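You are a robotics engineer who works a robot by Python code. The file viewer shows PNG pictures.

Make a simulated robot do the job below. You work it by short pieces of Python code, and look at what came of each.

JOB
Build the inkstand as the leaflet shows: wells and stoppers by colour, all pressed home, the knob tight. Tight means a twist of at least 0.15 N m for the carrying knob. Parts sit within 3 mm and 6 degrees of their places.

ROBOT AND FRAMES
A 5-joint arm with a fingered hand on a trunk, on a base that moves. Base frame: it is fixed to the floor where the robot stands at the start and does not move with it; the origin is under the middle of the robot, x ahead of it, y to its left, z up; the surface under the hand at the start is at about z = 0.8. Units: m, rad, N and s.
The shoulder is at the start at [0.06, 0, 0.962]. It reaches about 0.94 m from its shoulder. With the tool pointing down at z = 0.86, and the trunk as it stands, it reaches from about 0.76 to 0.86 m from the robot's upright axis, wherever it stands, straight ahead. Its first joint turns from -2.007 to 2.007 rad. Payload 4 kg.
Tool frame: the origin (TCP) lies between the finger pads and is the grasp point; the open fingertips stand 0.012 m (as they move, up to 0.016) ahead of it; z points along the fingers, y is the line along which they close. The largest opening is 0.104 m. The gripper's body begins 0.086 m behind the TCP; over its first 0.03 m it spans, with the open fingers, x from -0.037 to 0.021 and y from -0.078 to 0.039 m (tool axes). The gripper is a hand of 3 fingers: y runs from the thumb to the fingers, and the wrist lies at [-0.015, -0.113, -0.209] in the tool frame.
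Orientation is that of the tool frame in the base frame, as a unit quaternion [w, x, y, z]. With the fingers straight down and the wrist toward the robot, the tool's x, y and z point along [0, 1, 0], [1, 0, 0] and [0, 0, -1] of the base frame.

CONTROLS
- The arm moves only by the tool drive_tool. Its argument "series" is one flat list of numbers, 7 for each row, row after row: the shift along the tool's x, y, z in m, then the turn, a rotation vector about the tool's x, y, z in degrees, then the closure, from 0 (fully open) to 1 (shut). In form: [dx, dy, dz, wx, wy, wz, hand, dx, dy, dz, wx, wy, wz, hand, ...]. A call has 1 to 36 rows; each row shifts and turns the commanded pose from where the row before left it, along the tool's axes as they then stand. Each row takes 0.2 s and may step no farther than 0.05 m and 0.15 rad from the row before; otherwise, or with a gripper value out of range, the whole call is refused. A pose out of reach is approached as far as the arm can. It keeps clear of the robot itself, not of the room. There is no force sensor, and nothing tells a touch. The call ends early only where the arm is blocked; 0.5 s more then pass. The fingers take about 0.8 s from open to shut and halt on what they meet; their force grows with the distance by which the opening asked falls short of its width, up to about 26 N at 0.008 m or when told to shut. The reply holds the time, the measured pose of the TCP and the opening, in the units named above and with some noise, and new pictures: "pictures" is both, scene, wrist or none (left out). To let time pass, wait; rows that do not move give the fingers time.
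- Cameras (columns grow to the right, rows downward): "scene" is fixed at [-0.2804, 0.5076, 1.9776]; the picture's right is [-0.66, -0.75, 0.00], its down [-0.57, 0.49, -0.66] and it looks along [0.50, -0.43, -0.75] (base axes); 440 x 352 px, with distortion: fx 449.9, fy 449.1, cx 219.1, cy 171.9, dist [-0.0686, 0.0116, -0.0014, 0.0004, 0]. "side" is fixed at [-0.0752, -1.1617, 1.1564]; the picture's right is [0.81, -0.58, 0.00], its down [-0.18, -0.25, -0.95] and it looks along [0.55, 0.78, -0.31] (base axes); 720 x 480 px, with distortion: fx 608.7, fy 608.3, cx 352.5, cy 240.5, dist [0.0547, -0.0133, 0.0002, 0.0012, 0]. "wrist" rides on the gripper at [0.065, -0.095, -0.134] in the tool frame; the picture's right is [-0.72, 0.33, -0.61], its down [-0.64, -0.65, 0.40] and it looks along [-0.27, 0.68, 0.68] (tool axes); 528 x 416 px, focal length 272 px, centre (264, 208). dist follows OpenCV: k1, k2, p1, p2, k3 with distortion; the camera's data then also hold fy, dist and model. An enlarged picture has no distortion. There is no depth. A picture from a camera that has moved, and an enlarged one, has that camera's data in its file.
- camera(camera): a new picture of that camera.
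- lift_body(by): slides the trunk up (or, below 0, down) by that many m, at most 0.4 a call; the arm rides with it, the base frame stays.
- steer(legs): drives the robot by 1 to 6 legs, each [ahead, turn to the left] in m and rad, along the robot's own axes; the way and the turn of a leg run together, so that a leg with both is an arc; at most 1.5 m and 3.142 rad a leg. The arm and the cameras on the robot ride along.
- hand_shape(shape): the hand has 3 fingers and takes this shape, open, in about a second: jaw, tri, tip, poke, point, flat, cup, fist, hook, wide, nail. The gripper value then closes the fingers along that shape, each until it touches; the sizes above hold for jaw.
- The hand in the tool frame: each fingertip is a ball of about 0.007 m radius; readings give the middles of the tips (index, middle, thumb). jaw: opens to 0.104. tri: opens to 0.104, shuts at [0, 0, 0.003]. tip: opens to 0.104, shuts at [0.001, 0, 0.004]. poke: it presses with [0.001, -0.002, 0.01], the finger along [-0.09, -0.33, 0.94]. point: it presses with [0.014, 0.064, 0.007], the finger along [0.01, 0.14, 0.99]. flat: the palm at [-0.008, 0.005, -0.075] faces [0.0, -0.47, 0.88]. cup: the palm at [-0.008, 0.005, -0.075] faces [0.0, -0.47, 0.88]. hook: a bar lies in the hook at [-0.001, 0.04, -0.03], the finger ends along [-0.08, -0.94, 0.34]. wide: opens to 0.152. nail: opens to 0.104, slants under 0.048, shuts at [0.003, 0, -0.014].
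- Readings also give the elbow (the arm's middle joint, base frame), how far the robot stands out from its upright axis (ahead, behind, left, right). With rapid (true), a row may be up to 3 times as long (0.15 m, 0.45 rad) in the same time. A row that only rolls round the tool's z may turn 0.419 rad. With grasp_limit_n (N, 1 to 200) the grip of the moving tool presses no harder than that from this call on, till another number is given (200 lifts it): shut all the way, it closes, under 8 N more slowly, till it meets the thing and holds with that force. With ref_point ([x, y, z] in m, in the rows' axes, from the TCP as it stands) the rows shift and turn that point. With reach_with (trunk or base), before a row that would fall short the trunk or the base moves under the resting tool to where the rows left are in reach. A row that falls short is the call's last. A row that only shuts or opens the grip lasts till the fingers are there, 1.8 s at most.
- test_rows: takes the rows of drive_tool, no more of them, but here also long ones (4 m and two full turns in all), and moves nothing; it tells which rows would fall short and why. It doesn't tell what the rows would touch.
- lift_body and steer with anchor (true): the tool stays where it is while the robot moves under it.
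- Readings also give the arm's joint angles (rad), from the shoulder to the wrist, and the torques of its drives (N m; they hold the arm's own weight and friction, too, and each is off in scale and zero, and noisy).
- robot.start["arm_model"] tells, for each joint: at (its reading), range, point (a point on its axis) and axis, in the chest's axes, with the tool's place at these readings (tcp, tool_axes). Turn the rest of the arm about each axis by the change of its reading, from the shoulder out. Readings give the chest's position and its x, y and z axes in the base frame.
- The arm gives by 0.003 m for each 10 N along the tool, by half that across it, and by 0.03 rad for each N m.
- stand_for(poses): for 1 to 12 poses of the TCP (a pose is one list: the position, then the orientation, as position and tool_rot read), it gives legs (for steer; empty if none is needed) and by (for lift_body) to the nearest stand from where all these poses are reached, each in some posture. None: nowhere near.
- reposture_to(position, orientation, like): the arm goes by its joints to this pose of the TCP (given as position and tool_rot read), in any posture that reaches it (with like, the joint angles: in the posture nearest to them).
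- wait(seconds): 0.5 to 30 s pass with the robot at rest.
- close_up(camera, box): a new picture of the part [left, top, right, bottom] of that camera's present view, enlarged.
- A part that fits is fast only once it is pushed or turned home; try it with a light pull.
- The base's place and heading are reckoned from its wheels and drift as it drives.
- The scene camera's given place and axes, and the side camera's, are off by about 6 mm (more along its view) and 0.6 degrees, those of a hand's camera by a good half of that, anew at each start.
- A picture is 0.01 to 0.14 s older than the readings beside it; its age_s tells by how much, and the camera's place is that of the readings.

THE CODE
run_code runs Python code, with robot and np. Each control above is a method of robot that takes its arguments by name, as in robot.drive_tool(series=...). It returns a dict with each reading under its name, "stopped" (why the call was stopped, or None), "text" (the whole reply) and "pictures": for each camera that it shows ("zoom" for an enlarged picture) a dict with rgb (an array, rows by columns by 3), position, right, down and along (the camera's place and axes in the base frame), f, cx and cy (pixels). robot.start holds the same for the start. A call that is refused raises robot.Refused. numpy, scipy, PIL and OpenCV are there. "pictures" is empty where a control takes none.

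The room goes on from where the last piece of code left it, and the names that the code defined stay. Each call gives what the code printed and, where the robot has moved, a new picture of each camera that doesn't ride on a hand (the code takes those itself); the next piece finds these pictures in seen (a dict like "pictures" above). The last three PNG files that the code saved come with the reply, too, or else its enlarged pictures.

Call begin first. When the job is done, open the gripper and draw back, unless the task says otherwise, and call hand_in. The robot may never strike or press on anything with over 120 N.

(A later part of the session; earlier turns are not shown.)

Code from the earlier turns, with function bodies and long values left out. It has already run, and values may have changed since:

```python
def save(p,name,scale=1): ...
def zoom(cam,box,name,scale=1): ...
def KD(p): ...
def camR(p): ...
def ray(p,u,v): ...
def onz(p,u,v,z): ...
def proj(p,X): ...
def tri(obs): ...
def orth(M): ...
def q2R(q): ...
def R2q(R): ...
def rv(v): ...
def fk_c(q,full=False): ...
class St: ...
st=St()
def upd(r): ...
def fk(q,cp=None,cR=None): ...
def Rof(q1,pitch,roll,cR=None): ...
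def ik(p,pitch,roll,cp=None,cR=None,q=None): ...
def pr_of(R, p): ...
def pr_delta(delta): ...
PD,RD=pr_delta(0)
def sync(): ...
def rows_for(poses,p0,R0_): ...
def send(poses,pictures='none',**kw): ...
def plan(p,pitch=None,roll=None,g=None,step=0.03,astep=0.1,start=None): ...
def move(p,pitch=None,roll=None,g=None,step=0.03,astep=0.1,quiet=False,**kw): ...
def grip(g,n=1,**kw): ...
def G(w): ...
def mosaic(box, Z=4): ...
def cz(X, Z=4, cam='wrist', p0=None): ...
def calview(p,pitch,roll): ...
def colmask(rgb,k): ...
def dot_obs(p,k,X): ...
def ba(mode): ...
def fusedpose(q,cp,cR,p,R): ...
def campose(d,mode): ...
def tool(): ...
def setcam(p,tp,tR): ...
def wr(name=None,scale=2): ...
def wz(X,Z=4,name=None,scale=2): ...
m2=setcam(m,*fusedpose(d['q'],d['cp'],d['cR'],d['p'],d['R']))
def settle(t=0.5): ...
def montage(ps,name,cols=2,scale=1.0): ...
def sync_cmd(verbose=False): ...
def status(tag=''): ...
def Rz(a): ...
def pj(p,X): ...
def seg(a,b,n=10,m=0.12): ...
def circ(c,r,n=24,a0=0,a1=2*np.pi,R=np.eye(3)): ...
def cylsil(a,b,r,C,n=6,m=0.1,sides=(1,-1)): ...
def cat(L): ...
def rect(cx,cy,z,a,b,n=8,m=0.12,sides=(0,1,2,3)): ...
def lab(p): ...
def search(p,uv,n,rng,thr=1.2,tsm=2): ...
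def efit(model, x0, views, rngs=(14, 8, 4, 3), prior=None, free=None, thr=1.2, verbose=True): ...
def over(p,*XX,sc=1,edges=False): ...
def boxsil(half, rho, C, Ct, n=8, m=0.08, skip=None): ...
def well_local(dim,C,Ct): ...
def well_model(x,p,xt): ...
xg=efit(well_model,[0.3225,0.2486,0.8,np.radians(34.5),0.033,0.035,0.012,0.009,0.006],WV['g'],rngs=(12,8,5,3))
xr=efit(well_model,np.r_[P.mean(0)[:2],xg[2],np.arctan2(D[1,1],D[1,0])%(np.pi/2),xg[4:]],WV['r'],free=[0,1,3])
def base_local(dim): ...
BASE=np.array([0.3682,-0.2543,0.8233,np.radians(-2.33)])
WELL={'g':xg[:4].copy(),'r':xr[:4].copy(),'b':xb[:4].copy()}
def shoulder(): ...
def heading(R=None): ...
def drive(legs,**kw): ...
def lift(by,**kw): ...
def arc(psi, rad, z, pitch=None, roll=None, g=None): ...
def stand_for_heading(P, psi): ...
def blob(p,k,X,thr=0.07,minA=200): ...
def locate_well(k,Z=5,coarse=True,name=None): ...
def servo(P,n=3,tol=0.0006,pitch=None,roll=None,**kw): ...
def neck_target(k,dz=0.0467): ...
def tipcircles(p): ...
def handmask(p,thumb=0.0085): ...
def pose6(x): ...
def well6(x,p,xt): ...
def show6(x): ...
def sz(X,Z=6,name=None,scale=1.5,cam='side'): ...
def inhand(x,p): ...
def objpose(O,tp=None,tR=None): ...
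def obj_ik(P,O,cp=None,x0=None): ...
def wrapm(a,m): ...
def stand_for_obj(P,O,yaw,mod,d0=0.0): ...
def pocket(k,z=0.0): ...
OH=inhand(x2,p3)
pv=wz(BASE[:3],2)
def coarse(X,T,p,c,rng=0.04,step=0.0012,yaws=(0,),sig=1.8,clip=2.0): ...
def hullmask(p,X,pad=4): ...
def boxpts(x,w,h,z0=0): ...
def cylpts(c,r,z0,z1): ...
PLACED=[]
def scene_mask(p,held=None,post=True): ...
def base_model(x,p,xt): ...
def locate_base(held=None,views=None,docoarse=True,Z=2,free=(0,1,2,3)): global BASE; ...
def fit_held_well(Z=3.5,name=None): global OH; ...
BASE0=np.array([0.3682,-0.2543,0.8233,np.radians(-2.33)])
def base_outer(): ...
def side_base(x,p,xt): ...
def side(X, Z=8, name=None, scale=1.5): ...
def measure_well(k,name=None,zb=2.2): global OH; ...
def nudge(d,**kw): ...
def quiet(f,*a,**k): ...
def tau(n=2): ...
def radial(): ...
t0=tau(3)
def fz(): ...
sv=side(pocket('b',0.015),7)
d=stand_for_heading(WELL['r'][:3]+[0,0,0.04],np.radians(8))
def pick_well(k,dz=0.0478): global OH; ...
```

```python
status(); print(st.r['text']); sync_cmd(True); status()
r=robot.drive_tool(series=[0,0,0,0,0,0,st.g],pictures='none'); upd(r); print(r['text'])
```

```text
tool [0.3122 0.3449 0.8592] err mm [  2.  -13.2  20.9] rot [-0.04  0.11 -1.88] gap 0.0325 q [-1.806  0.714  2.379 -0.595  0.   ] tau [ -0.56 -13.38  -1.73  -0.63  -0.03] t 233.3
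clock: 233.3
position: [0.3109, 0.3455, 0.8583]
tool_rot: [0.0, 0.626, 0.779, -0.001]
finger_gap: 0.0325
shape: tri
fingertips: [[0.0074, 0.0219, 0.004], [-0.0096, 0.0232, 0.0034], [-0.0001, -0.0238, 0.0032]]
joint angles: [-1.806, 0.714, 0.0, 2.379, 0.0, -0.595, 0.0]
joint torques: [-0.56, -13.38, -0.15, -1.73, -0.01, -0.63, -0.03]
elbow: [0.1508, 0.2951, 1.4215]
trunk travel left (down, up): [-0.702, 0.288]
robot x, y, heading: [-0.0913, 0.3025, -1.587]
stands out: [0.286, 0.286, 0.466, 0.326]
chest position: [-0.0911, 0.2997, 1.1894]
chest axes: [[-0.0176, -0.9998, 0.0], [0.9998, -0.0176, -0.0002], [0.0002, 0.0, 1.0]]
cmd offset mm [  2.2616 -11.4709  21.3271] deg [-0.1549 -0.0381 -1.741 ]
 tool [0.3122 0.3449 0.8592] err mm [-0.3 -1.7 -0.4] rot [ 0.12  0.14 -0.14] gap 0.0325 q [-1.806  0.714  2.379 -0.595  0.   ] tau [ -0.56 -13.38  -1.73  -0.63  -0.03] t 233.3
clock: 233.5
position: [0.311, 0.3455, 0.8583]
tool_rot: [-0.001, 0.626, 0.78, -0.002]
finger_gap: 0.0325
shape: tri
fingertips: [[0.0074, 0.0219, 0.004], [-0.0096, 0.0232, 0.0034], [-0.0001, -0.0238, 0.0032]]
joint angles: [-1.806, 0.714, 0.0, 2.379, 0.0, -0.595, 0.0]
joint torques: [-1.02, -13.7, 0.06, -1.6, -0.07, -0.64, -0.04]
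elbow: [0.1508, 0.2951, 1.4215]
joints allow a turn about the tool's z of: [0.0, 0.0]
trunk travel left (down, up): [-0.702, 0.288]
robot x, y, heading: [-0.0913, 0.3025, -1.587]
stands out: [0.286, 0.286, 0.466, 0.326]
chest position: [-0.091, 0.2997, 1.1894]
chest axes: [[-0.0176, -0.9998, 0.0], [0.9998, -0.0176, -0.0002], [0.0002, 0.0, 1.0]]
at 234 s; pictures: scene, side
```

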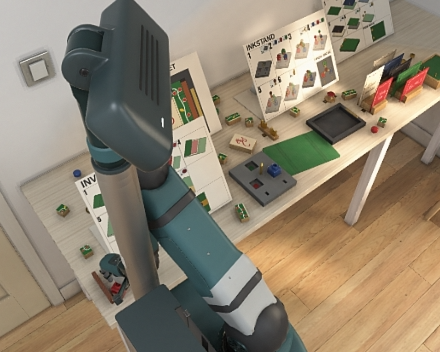

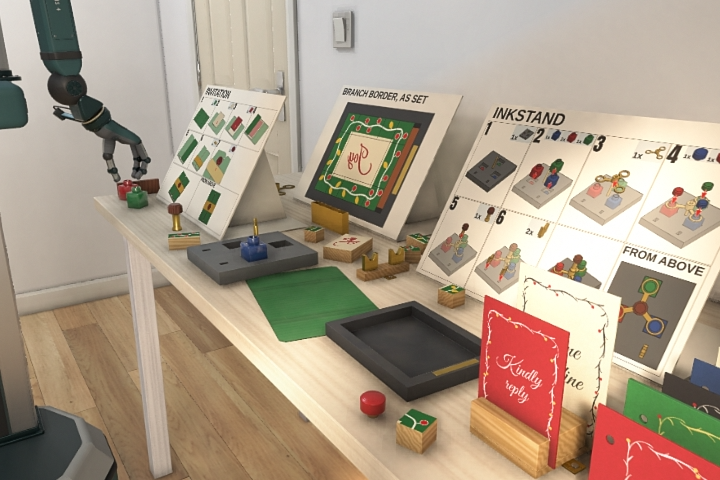

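```python
STD=('clock','position','tool_rot','finger_gap','shape','fingertips','joint angles','joint torques','elbow','trunk travel','robot x','stands out','chest','joints allow')
class Short(Exception): pass
def send(poses,pictures='none',**kw):
    r=None
    for i in range(0,len(poses),36):
        ch=poses[i:i+36]
        rows=rows_for(ch,st.pc,st.Rc)
        r=robot.drive_tool(series=[float(v) for row in rows for v in row],pictures=pictures,**kw); upd(r)
        st.pc,st.Rc,st.g=ch[-1][0].copy(),ch[-1][1].copy(),ch[-1][2]
        ex=[l for l in r['text'].splitlines() if not l.startswith(STD)]
        if ex: print('NOTE',ex)
        if r['stopped'] or any('short' in l for l in ex):
            sync_cmd(True); st.pitch=st.q[1:4].sum(); st.roll=st.q[4]; raise Short(str(r['stopped'])+str(ex))
    return r
move(WELL['r'][:3]+[0,0,0.085],step=0.01)
pick_well('r')
```

```text
NOTE ["out of reach, approached as far as the arm can: row 1 (row 1: the arm would meet the robot's body; short by 0.009 m and 0.0 rad)"]
cmd offset mm [ -0.8388  -0.8387 -25.9725] deg [-0.1318 -0.0365 -0.2492]
Traceback (most recent call last):
  File "code35", line 16, in <module>
    move(WELL['r'][:3]+[0,0,0.085],step=0.01)
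    ~~~~^^^^^^^^^^^^^^^^^^^^^^^^^^^^^^^^^^^^^
  File "code7", line 67, in move
    r=send(poses,**kw); st.pitch,st.roll=e[1],e[2]
  File "code35", line 14, in send
    sync_cmd(True); st.pitch=st.q[1:4].sum(); st.roll=st.q[4]; raise Short(str(r['stopped'])+str(ex))
                                                               ^^^^^^^^^^^^^^^^^^^^^^^^^^^^^^^^^^^^^^
Short: None["out of reach, approached as far as the arm can: row 1 (row 1: the arm would meet the robot's body; short by 0.009 m and 0.0 rad)"]
at 234 s; pictures: scene, side
```

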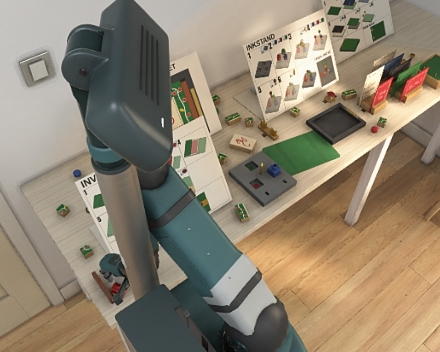

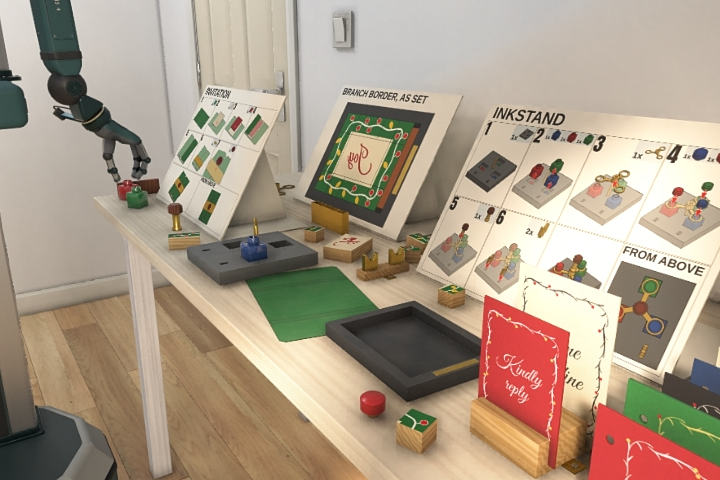

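```python
lift(0.07)
d=stand_for_heading(WELL['r'][:3]+[0,0,0.04],np.radians(-1)); print(d)
drive([[d,0]])
move([st.pc[0]+0.01,WELL['r'][1],st.pc[2]],PD,RD)
lift(-0.03)
pick_well('r')
```

```text
chest [-0.0924  0.3018  1.2594] tcp [0.312  0.3462 0.9281] stopped None
-0.0980063657873098
base [-0.0903  0.3963 -1.59  ] -91.1 shoulder [-0.0912  0.3395  1.259 ] tcp [0.313  0.4442 0.9285] stopped None
 tool [0.3248 0.3463 0.9283] err mm [ 0.7 -1.5 -0.5] rot [-0.05  0.19  0.03] gap 0.0325 q [-1.571  0.714  2.384 -0.599 -0.003] tau [ -0.18 -13.31  -1.67  -0.72  -0.15] t 238.0
chest [-0.0897  0.399   1.2289] tcp [0.3267 0.3467 0.8992] stopped None
coarse shift [-0.0018  0.003 ] 13451
fit inl 64/68 rms 0.56 sd*1e3 [0.04 0.03 3.12]
r [0.3129 0.3493 0.8001] 27.91938463818588
servo left mm [ 0.1  0.2 -0.6] tool [0.3123 0.3495 0.8685] head -0.73
coarse shift [-0.0022  0.0048] 13008
fit inl 50/63 rms 0.52 sd*1e3 [0.04 0.04 4.03]
r [0.3133 0.3488 0.8001] 27.450252779963837
servo left mm [-0.   1.3 -0.4] tool [0.3129 0.348  0.8543] head -0.84
servo left mm [0.5 0.5 0.3] tool [0.3123 0.3488 0.8475] head -0.75
fit inl 49/58 rms 0.58 sd*1e3 [0.04 0.04 4.4 ]
r [0.3125 0.349  0.8001] 27.32100747895277
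grasp err [-0.2792  0.6349  0.3107]
grip 1.0 gap 0.0158 tips [[0.0092, 0.0149, 0.0045], [-0.0087, 0.0132, 0.0024], [-0.0001, -0.0171, 0.0032]]
grip 1.0 gap 0.0138 tips [[0.0094, 0.0134, 0.0041], [-0.0092, 0.0122, 0.0024], [0.0, -0.0142, 0.0029]]
fit inl 46/60 rms 0.62 sd*1e3 [0.06 0.05 6.07]
r [0.3124 0.3505 0.8001] 19.04704112890519
 tool [0.3126 0.3479 0.9058] err mm [ 0.9 -0.4  0.5] rot [-0.07  0.19  0.04] gap 0.0141 q [-1.574  0.682  2.431 -0.614 -0.002] tau [ -0.31 -12.52  -1.64  -0.74  -0.1 ] t 252.1
fit inl 29/33 rms 0.27 sd*1e3 [0.12 0.09 0.31 1.47 3.58 1.98]
pos [0.3135 0.3471 0.8574] yaw 18.74 up-axis(deg) [0.87 0.81] [-0.6545  1.1269 48.3785] 0.0141 [[ 0.0075  0.0127  0.0039]
 [-0.0092  0.0122  0.0024]
 [-0.0004 -0.0132  0.0017]]
at 253 s; pictures: scene, side, a.png
```

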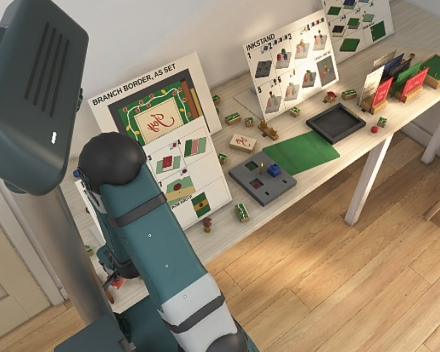

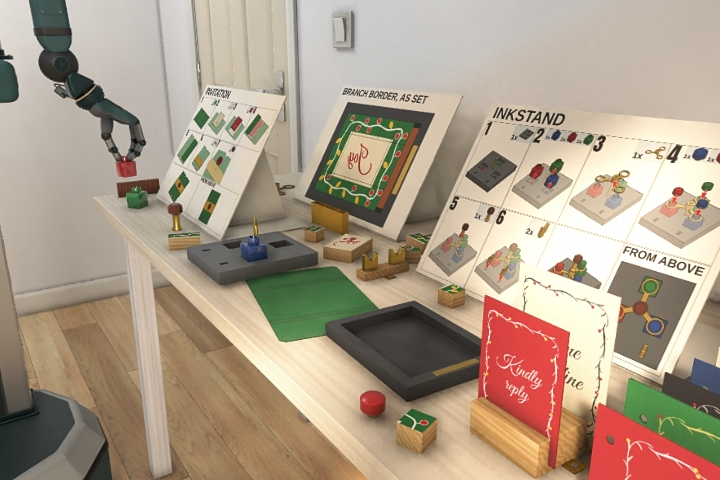

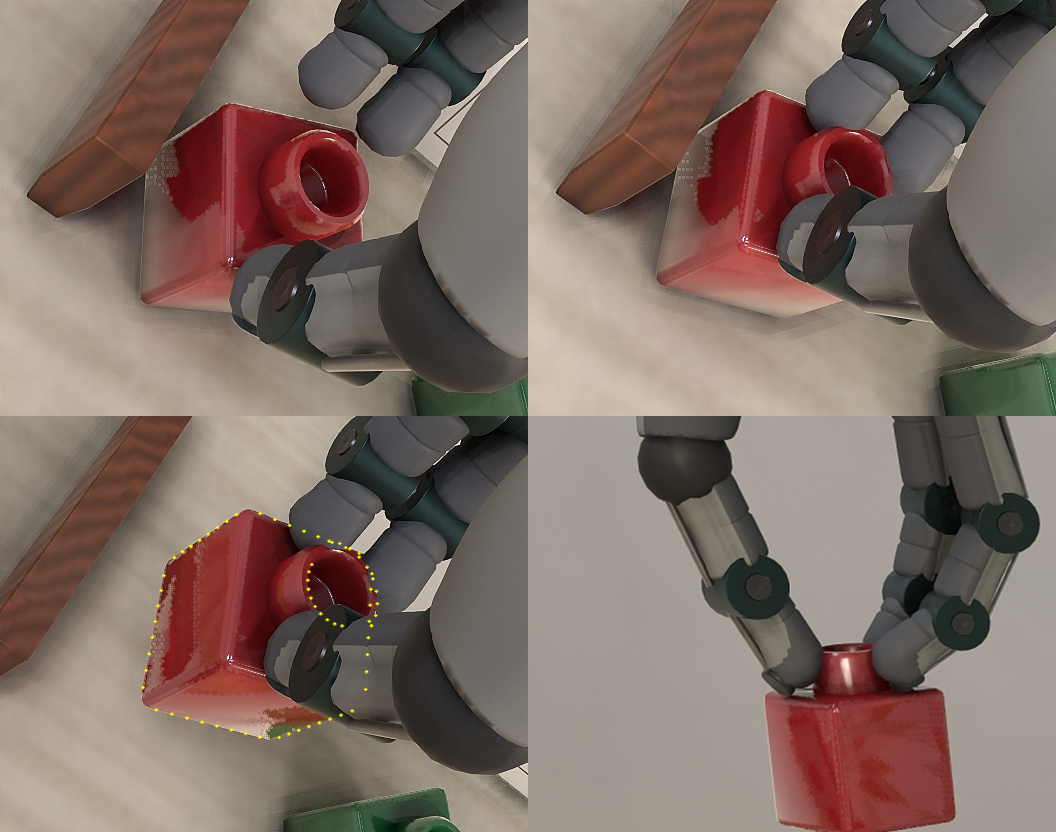

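```python
def approach_pocket(k,psi):
    move([0.33,shoulder()[1]-0.02,0.985],quiet=True)
    d=stand_for_obj(pocket(k),OH,BASE[3],np.pi/2,stand_for_heading(pocket(k),np.radians(psi))); print(d)
    drive([[d,0]])
    p,pi_,ro,yaw,ok=obj_ik(pocket(k,0.095),OH); move(p,pi_,ro); settle()
    for it in range(3):
        vs=locate_base(boxpts(objpose(OH),0.034,0.046))
        ph,xh=fit_held_well()
        d=stand_for_obj(pocket(k),OH,BASE[3],np.pi/2); ye=np.degrees(wrapm(obj_ik(pocket(k),OH)[3]-BASE[3],np.pi/2)); print('drive needed',d,'yaw err',ye)
        if abs(ye)<0.8: break
        if abs(d)>0.12: print('too far'); break
        drive([[d,0]])
        p,pi_,ro,yaw,ok=obj_ik(pocket(k,0.09),OH); move(p,pi_,ro); settle()
    montage([over(vs[0],base_model(BASE,vs[0],0)[0]),over(ph,well6(xh,ph,xh)[0])],'a.png')
approach_pocket('r',-20)
```

```text
0.3918463258173228
base [-0.0963  0.0106 -1.586 ] -90.9 shoulder [-0.0953 -0.0508  1.2293] tcp [ 0.3266 -0.0678  0.9842] stopped None
 tool [ 0.3526 -0.193   0.9681] err mm [ 0.  -0.8  0. ] rot [-0.13  0.17  0.16] gap 0.0128 q [-1.243  0.541  2.283 -0.337  0.017] tau [ -0.3  -14.15  -3.7   -0.86  -0.16] t 257.9
coarse 1.7 [ 3.2 -0.4  0. ] 1.0
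fit inl 96/96 rms 0.33 sd*1e3 [0.05 0.08 0.18 0.59]
base [ 0.38   -0.2349  0.8237] -0.34
fit inl 34/34 rms 0.35 sd*1e3 [0.08 0.11 0.28 1.88 3.59 2.45]
held pos [ 0.3546 -0.1952  0.9201] yaw 0.33 up-axis(deg) [-0.67  0.07] in hand [-0.688   1.469  48.8393]
drive needed -0.00942529788918925 yaw err 1.0748757269204847
base [-0.0962  0.0209 -1.583 ] -90.7 shoulder [-0.0947 -0.0408  1.2288] tcp [ 0.3522 -0.1815  0.9674] stopped None
 tool [ 0.3548 -0.194   0.9618] err mm [-1.2 -0.  -0.8] rot [ 0.12  0.13 -0.07] gap 0.0128 q [-1.222  0.564  2.253 -0.319  0.012] tau [ -0.48 -14.2   -3.62  -0.91  -0.05] t 260.2
coarse 1.68 [-1.6  2.   0. ] 0.0
fit inl 90/90 rms 0.21 sd*1e3 [0.03 0.04 0.1  0.35]
base [ 0.3797 -0.233   0.8228] -0.15
fit inl 33/33 rms 0.22 sd*1e3 [0.05 0.07 0.17 1.11 2.26 1.44]
held pos [ 0.3567 -0.1953  0.9135] yaw -0.50 up-axis(deg) [0.13 0.12] in hand [-0.7144  1.4582 48.7951]
drive needed 0.0024493190660371746 yaw err -0.2775717610276248
at 261 s; pictures: scene, side, a.png
```

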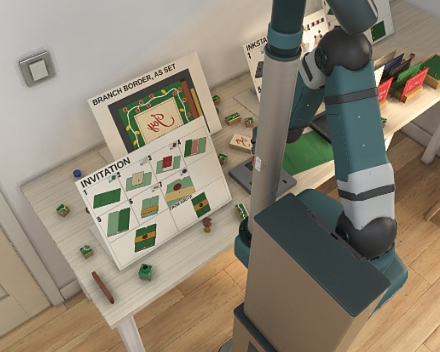

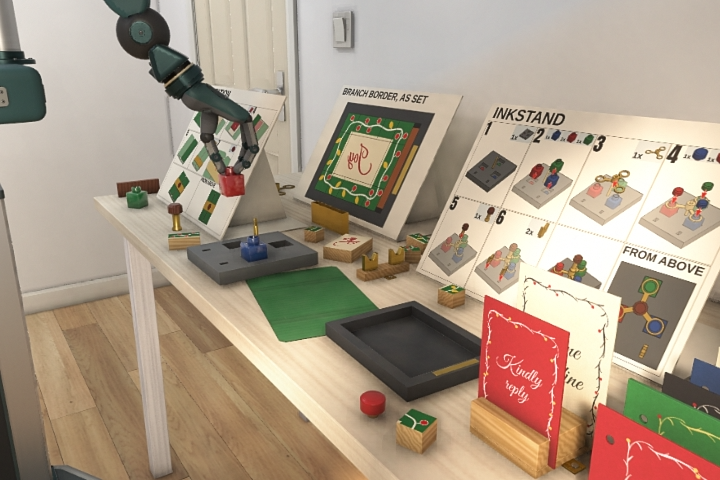

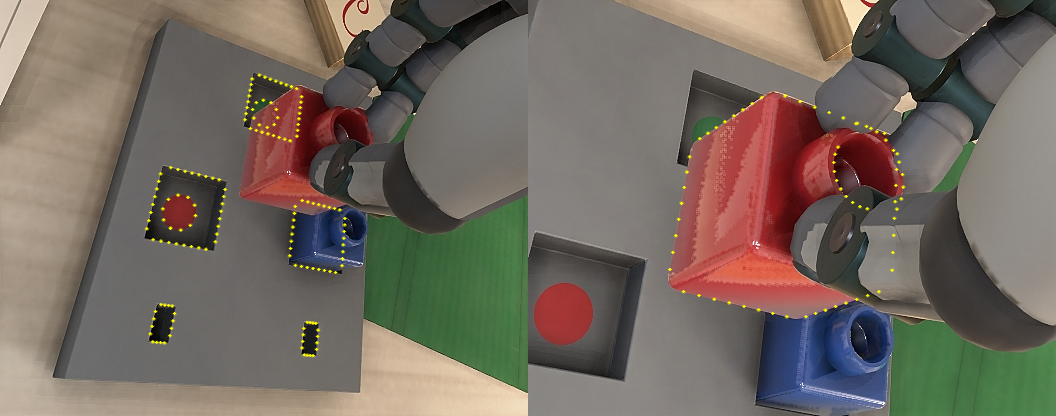

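```python
def base_model_o(x,p,xt):
    X,T=base_model(x,p,xt); o=x[4:7] if len(x)>4 else BO
    P=[(o[0],-o[2],0),(o[0],o[2],0),(o[1],o[2],0),(o[1],-o[2],0)]
    Xo,To=cat([seg(P[i],P[(i+1)%4],14,0.05) for i in range(4)]); R=Rz(x[3])
    return np.vstack([X,Xo@R.T+x[:3]]),np.vstack([T,To@R.T])
pw_=wz(BASE[:3]-[0.015,0,0],1.8); pw_['mask']=scene_mask(pw_,boxpts(objpose(OH),0.034,0.046))
print(efit(base_model_o,np.r_[BASE,0.078,-0.0975,0.075],[pw_],rngs=(4,3,2),thr=0.9))
P_=PLACED; PLACED=[]
print(efit(base_model_o,np.r_[0.3783,-0.2351,0.8235,np.radians(-0.63),0.078,-0.0975,0.075],[pv],rngs=(4,3,2),thr=0.9))
print(efit(base_model_o,np.r_[BASE0,0.078,-0.0975,0.075],[m2],rngs=(6,4,3,2),thr=0.9))
PLACED=P_
```

```text
fit inl 130/130 rms 0.17 sd*1e3 [0.02 0.04 0.09 0.23 0.06 0.03 0.03]
[ 0.3798 -0.233   0.8227 -0.0025  0.0784 -0.0981  0.0748]
fit inl 188/188 rms 0.27 sd*1e3 [0.04 0.02 0.08 0.29 0.07 0.04 0.05]
[ 0.3783 -0.2351  0.8235 -0.0107  0.0782 -0.098   0.0751]
fit inl 181/181 rms 0.35 sd*1e3 [0.01 0.01 0.06 0.17 0.04 0.03 0.03]
[ 0.3684 -0.2543  0.8231 -0.0395  0.0782 -0.0979  0.0748]
at 261 s; pictures: 523_zoom.png
```

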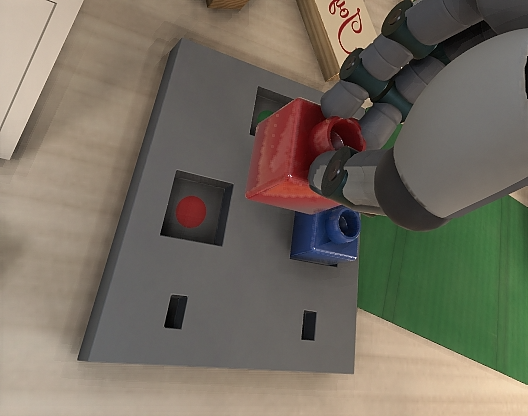

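```python
BO=[0.0782,-0.098,0.0749]
_bm=base_model
def base_model(x,p,xt):
    X,T=_bm(x,p,xt); o=BO
    P=[(o[0],-o[2],0),(o[0],o[2],0),(o[1],o[2],0),(o[1],-o[2],0)]
    Xo,To=cat([seg(P[i],P[(i+1)%4],14,0.05) for i in range(4)]); R=Rz(x[3])
    return np.vstack([X,Xo@R.T+x[:3]]),np.vstack([T,To@R.T])
def hover_well(k):
    p,pi_,ro,yaw,ok=obj_ik(pocket(k,0.018),OH); move(p+[0,0,0.05],pi_,ro,quiet=True); move(p,step=0.012,quiet=True); settle()
    e=quiet(measure_well,k,zb=1.8)
    p,pi_,ro,yaw,ok=obj_ik(pocket(k,0.004),OH); move(p+(st.pc-tool()[0]),pi_,ro,step=0.006,quiet=True); settle()
    e=quiet(measure_well,k,'a.png',zb=1.8)
    for i in range(4):
        if np.abs(e[:2]).max()<0.00045 and e[2]<0.003: break
        nudge([-e[0]*0.55,-e[1]*0.55,(0.002-e[2])*0.8]); e=quiet(measure_well,k,'a.png',zb=1.8)
    return e
e=hover_well('r')
```

```text
WELL err mm [ 0.21  0.25 18.6 ] yaw -4.03 tilt [0.38 0.29] in hand [-0.0925  1.0412 47.9993]
WELL err mm [-0.52  0.02  4.39] yaw -3.47 tilt [ 0.42 -0.07] in hand [-0.3392  0.8414 48.5048]
WELL err mm [-0.05 -0.12  2.02] yaw -3.12 tilt [-0.   -0.04] in hand [-0.435   0.9645 48.3658]
at 266 s; pictures: scene, side, a.png
```

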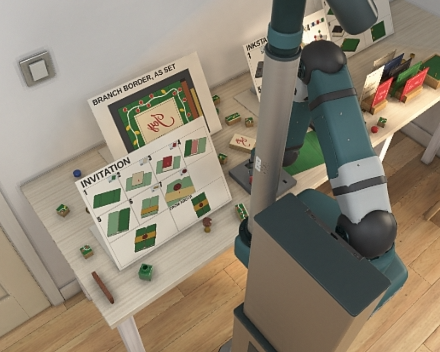

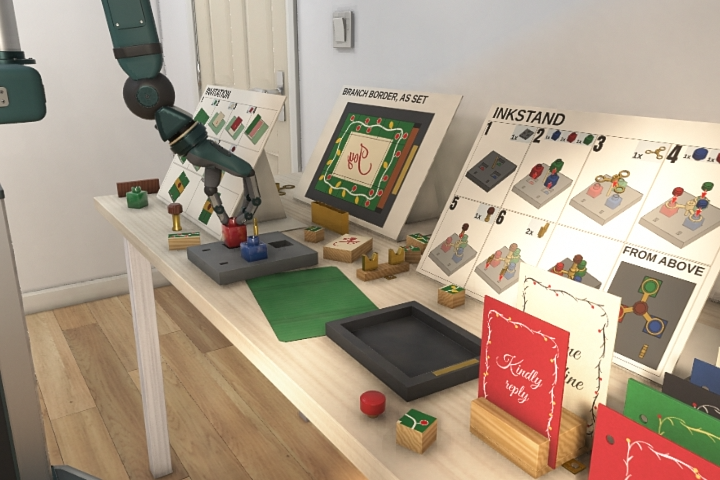

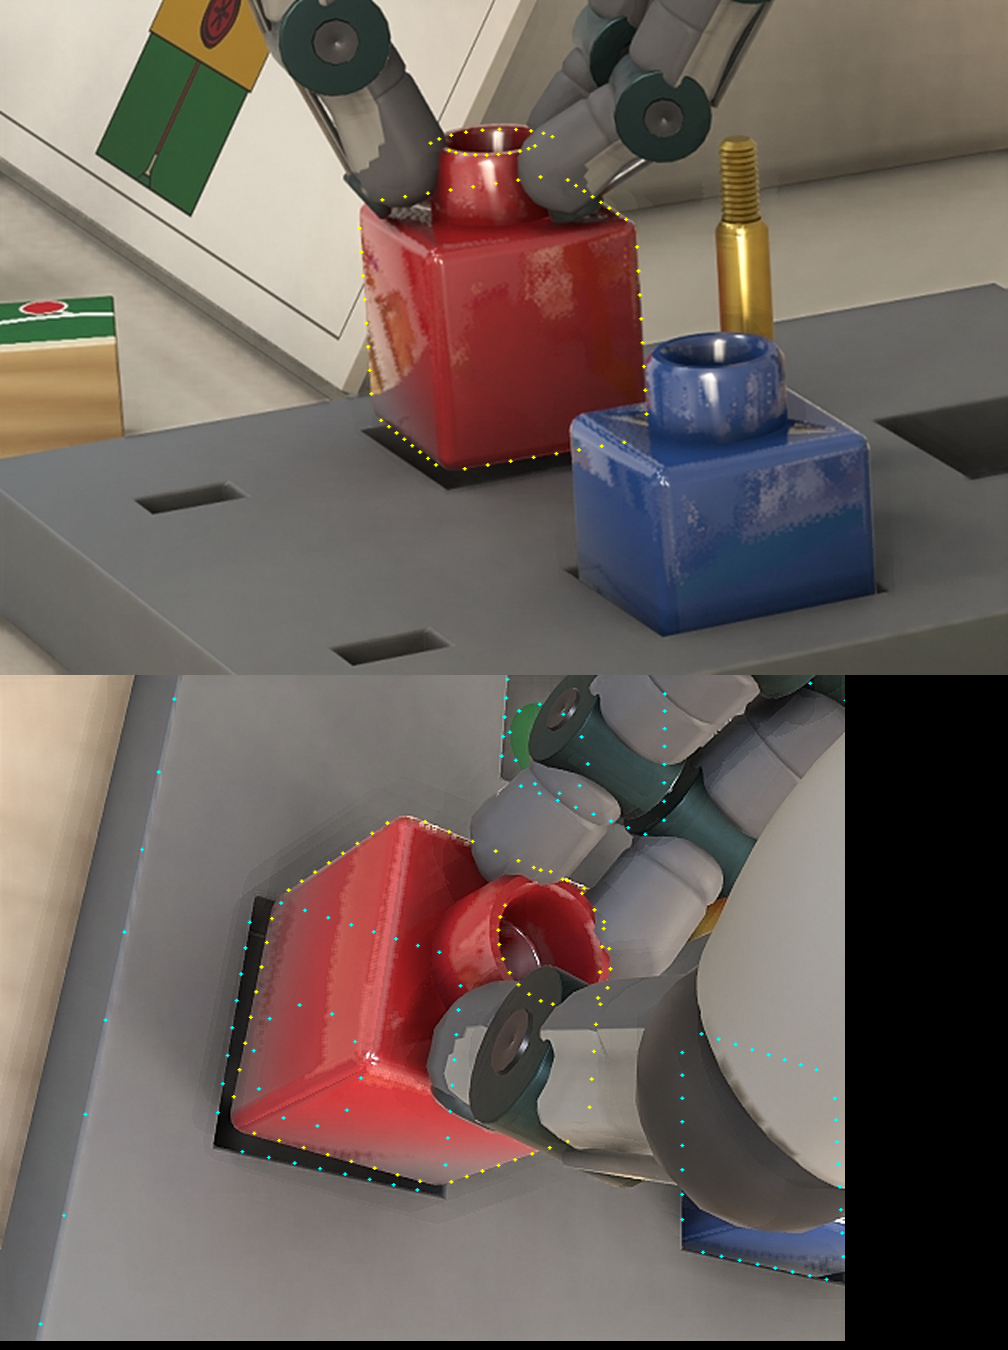

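```python
def fix_yaw(k):
    move(st.pc+[0,0,0.075],step=0.02,quiet=True)
    d=stand_for_obj(pocket(k),OH,BASE[3],np.pi/2); print('drive',d); drive([[d,0]])
    p,pi_,ro,yaw,ok=obj_ik(pocket(k,0.08),OH); move(p,pi_,ro,quiet=True); settle()
    locate_base(boxpts(objpose(OH),0.034,0.046),Z=1.8)
fix_yaw('r'); e=hover_well('r'); print(st.gap)
```

```text
drive 0.02594264451674731
base [-0.0929 -0.0076 -1.586 ] -90.9 shoulder [-0.0951 -0.0667  1.2301] tcp [ 0.3525 -0.2177  0.948 ] stopped None
coarse 1.57 [-0.4 -0.4  0. ] 0.0
fit inl 120/120 rms 0.25 sd*1e3 [0.03 0.04 0.08 0.37]
base [ 0.3799 -0.2337  0.8232] -0.24
WELL err mm [ 1.85 -0.92 17.93] yaw 2.14 tilt [-0.42 -0.83] in hand [ 0.1432  0.9026 48.1804]
WELL err mm [-0.63  0.27  4.86] yaw 3.79 tilt [0.27 0.02] in hand [ 0.2675  0.7715 47.8789]
WELL err mm [ 0.65 -0.35  2.12] yaw 2.36 tilt [ 0.47 -0.02] in hand [ 0.2806  0.9943 48.3425]
WELL err mm [0.25 0.93 1.66] yaw 0.09 tilt [-0.02 -0.16] in hand [ 0.9629  1.072  48.3284]
WELL err mm [ 0.09 -0.14  1.75] yaw 1.52 tilt [-0.3  -0.04] in hand [ 0.9033  1.0993 48.1891]
0.0126
at 277 s; pictures: scene, side, a.png
```

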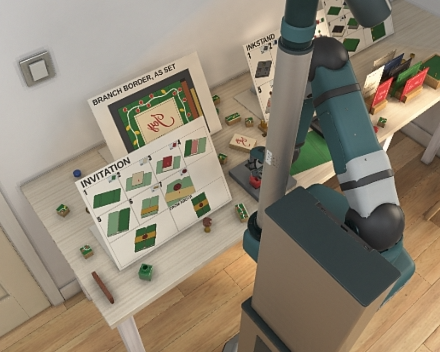

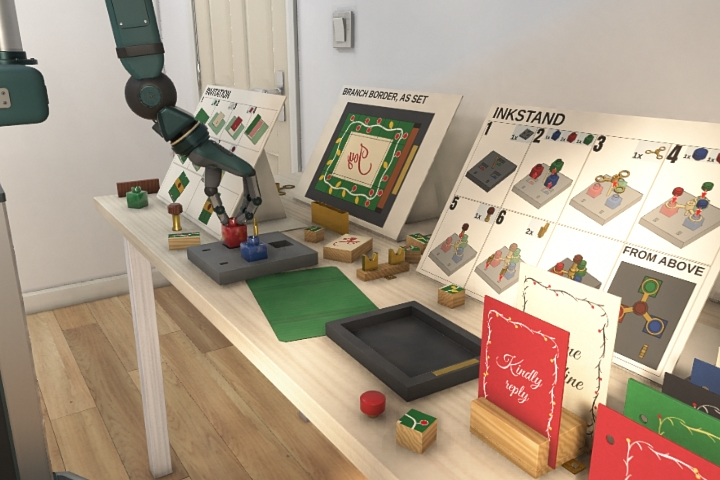

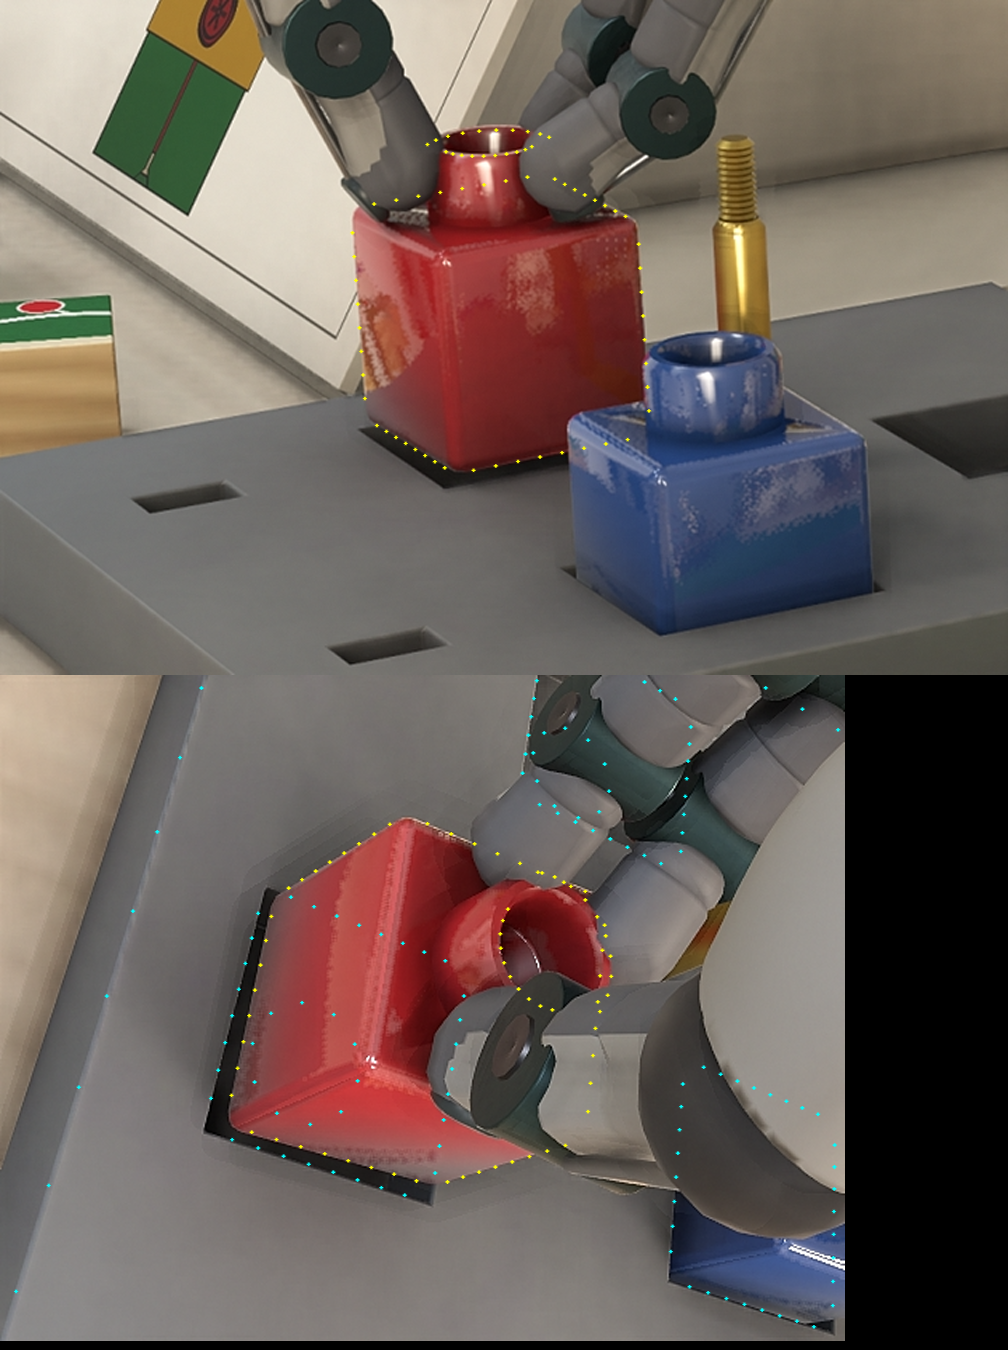

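```python
def lower_well(k,e):
    global t0
    t0=tau(2)
    nudge([-e[0]*0.4,-e[1]*0.4,-e[2]-0.003],step=0.0012); print('F',fz().round(1)); e=quiet(measure_well,k,'a.png',zb=1.8)
    return e
e=lower_well('r',e)
```

```text
F 0.7
WELL err mm [-0.02 -0.09 -3.06] yaw 0.32 tilt [-0.54  1.35] in hand [-0.0243  1.4464 48.0135]
at 281 s; pictures: scene, side, a.png
```

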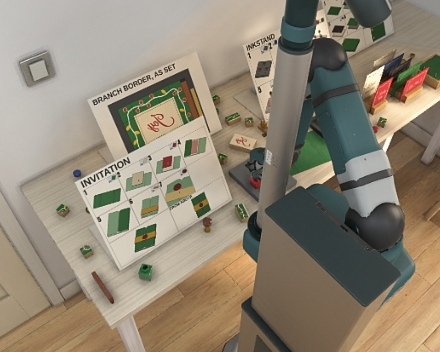

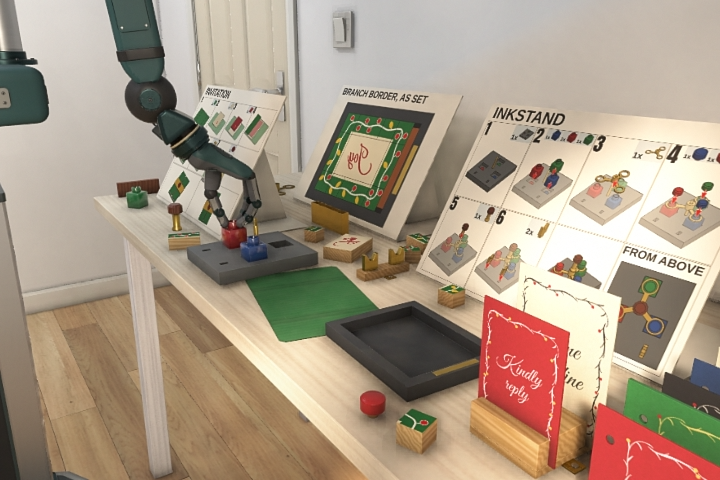

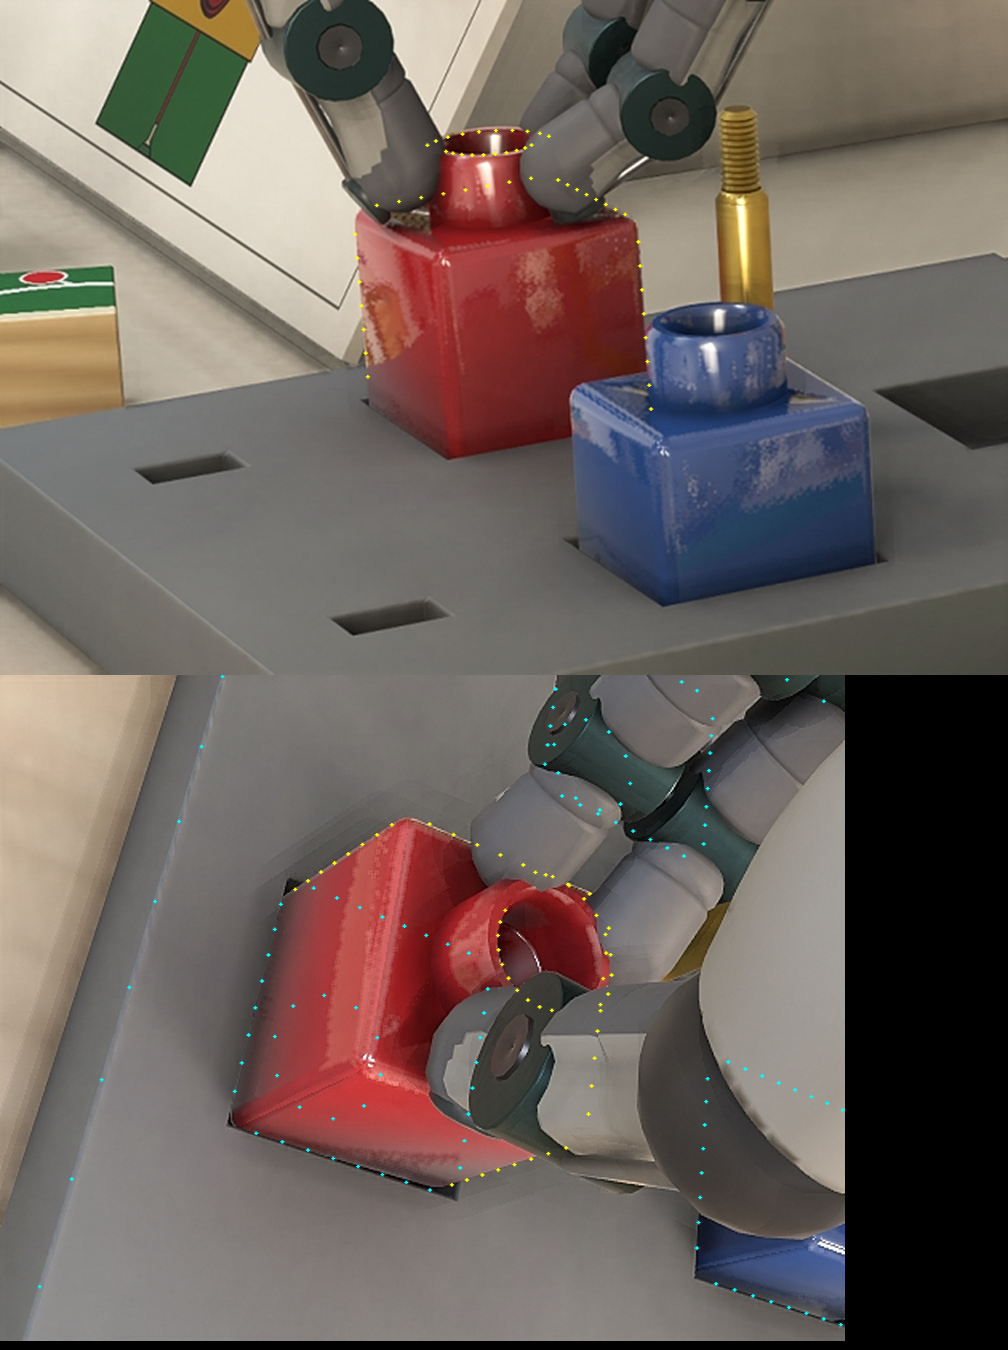

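```python
def seat_well(k):
    nudge([0,0,-0.007],step=0.002); print('z',tool()[0][2].round(4),'F',fz().round(1))
    for i in range(8):
        nudge([0,0,-0.0025]); print('cmd z',st.pc[2].round(4),'z',tool()[0][2].round(4),'F',fz().round(1))
        if fz()>18: break
    e=quiet(measure_well,k,'a.png',zb=1.8)
    nudge([0,0,tool()[0][2]-st.pc[2]],step=0.003)
    grip(G(0.027)); move(st.pc+[0,0,0.03],step=0.008,quiet=True); move(st.pc+[0,0,0.06],quiet=True); PLACED.append(k)
seat_well('r')
side(BASE[:3]+[0,0,0.02],6,'a.png')
WELL['g']=xg[:4].copy()+[-0.008,0.012,0,0.03]
d=stand_for_heading(WELL['g'][:3]+[0,0,0.04],np.radians(2)); print(d)
move([0.33,shoulder()[1]-0.02,0.99],PD,RD,quiet=True)
drive([[d,0]])
move(WELL['g'][:3]+[0,-0.01,0.12],PD,RD); settle()
w=wr('b.png')
```

```text
z 0.8614 F -0.1
cmd z 0.8592 z 0.8603 F 2.9
cmd z 0.8567 z 0.8598 F 7.9
cmd z 0.8542 z 0.859 F 11.2
cmd z 0.8517 z 0.8597 F 18.0
cmd z 0.8492 z 0.8598 F 23.2
WELL err mm [ -0.08  -0.3  -11.19] yaw -0.65 tilt [-0.08  0.65] in hand [ 0.1728  2.0412 47.5248]
grip 0.7403846153846154 gap 0.028 tips [[0.009, 0.0203, 0.004], [-0.0092, 0.0219, 0.0037], [-0.0007, -0.0214, 0.0028]]
-0.2964100622049075
base [-0.0906  0.2874 -1.573 ] -90.1 shoulder [-0.0928  0.226   1.2296] tcp [0.3323 0.2097 0.989 ] stopped None
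 tool [0.3136 0.2486 0.9195] err mm [-0.2 -1.4 -0.5] rot [ 0.12  0.02 -0.1 ] gap 0.0273 q [-1.597  0.634  2.438 -0.576  0.002] tau [ -1.3  -12.47  -1.88  -0.71  -0.1 ] t 296.7
at 297 s; pictures: scene, side, a.png, b.png
```

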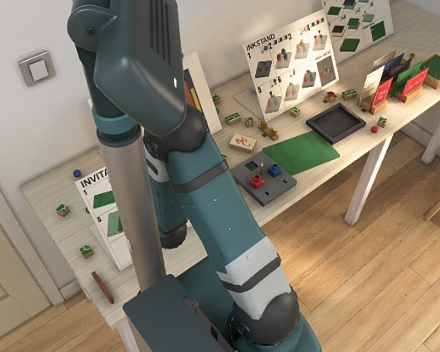

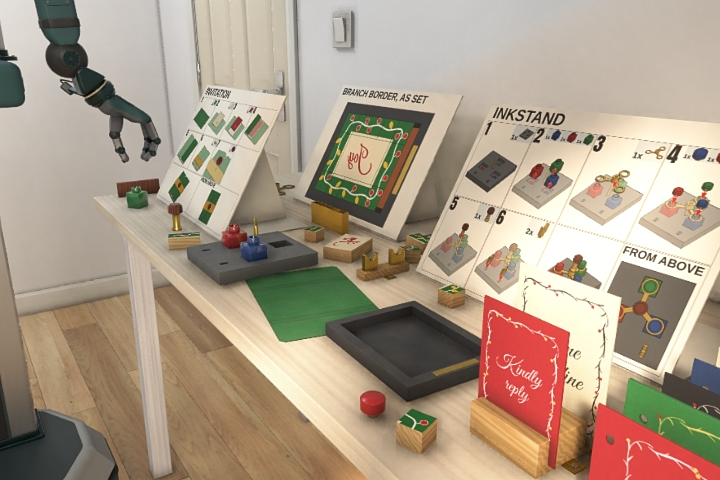

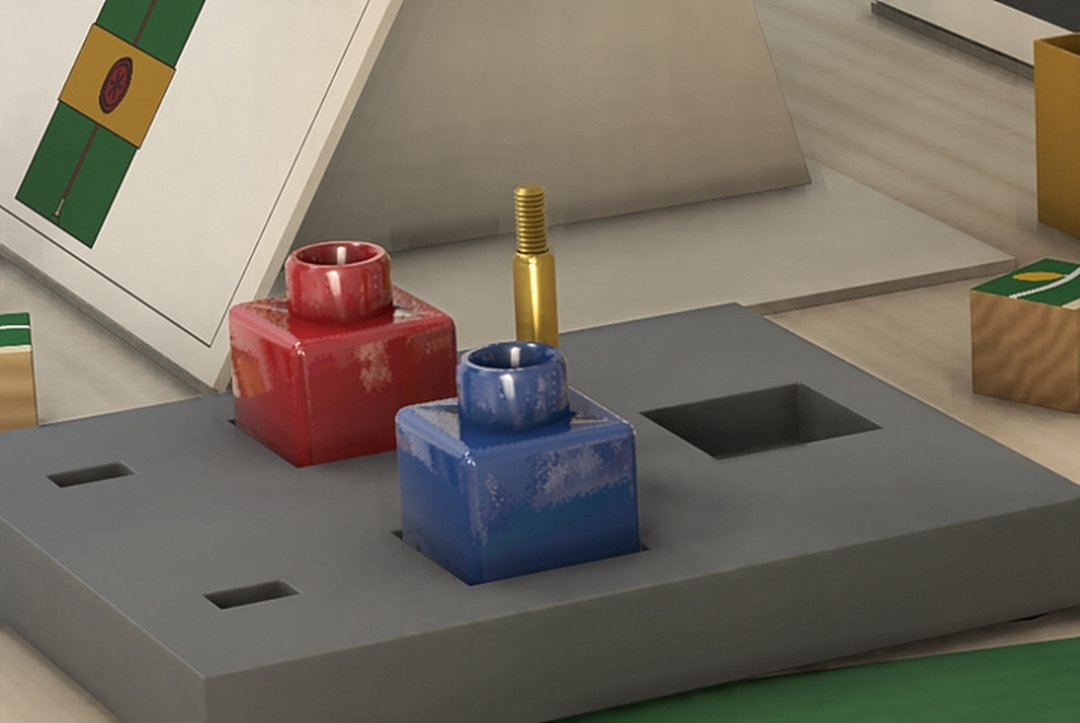

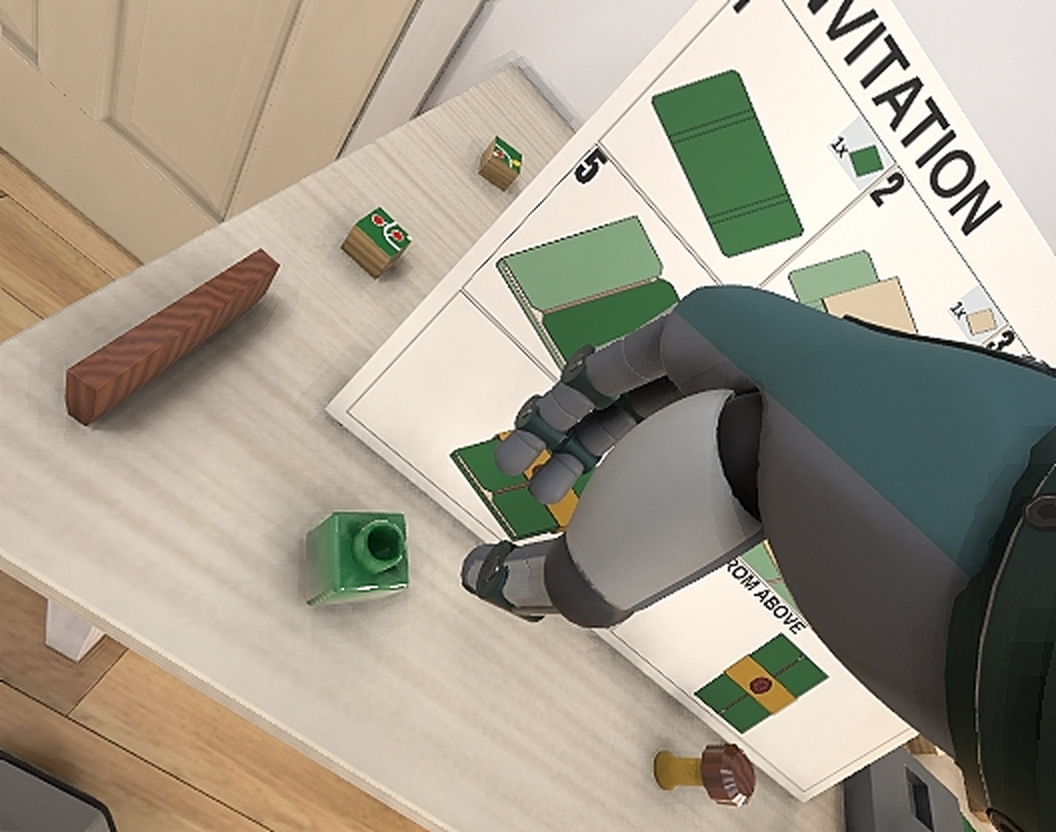

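```python
pick_well('g',0.0473)
```

```text
coarse shift [-0.0026  0.0051] 10163
fit inl 60/67 rms 0.64 sd*1e3 [0.05 0.04 4.26]
g [0.3113 0.2645 0.8001] 37.49571953181151
servo left mm [-0.3  0.2 -0.3] tool [0.3111 0.2647 0.8676] head 3.66
coarse shift [-0.0024  0.0047] 11502
fit inl 45/59 rms 0.69 sd*1e3 [0.05 0.06 6.15]
g [0.3103 0.2645 0.8001] 37.38429905685538
servo left mm [-0.4 -0.1 -0.5] tool [0.3102 0.265  0.8538] head 3.66
servo left mm [ 0.2 -0.1  0.1] tool [0.3095 0.265  0.8472] head 3.66
fit inl 50/62 rms 0.68 sd*1e3 [0.05 0.06 6.32]
g [0.3109 0.2647 0.8001] 36.482726116714474
grasp err [ 0.312   0.096  -0.5806]
grip 1.0 gap 0.0146 tips [[0.008, 0.0161, 0.004], [-0.009, 0.0132, 0.0043], [0.0003, -0.0177, 0.0021]]
grip 1.0 gap 0.0159 tips [[0.0086, 0.0151, 0.0021], [-0.0106, 0.0093, 0.0019], [-0.0002, -0.0125, 0.0012]]
fit inl 27/40 rms 0.76 sd*1e3 [0.09 0.1  7.51]
g [0.3102 0.2655 0.8001] 40.66648560960965
 tool [0.3089 0.2637 0.905 ] err mm [ 1.2  0.1 -0. ] rot [-0.13  0.08  0.12] gap 0.0138 q [-1.634  0.686  2.431 -0.62  -0.003] tau [ -0.04 -13.7   -1.4   -0.61  -0.04] t 308.1
fit inl 33/36 rms 0.31 sd*1e3 [0.12 0.08 0.3  1.48 2.9  2.36]
pos [0.3113 0.2652 0.8551] yaw 26.27 up-axis(deg) [1.43 0.77] [ 1.3899  2.3673 50.4842] 0.013 [[ 0.0084  0.0143  0.0039]
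 [-0.0089  0.009   0.0034]
 [ 0.0001 -0.0129  0.0023]]
at 309 s; pictures: scene, side, a.png
```

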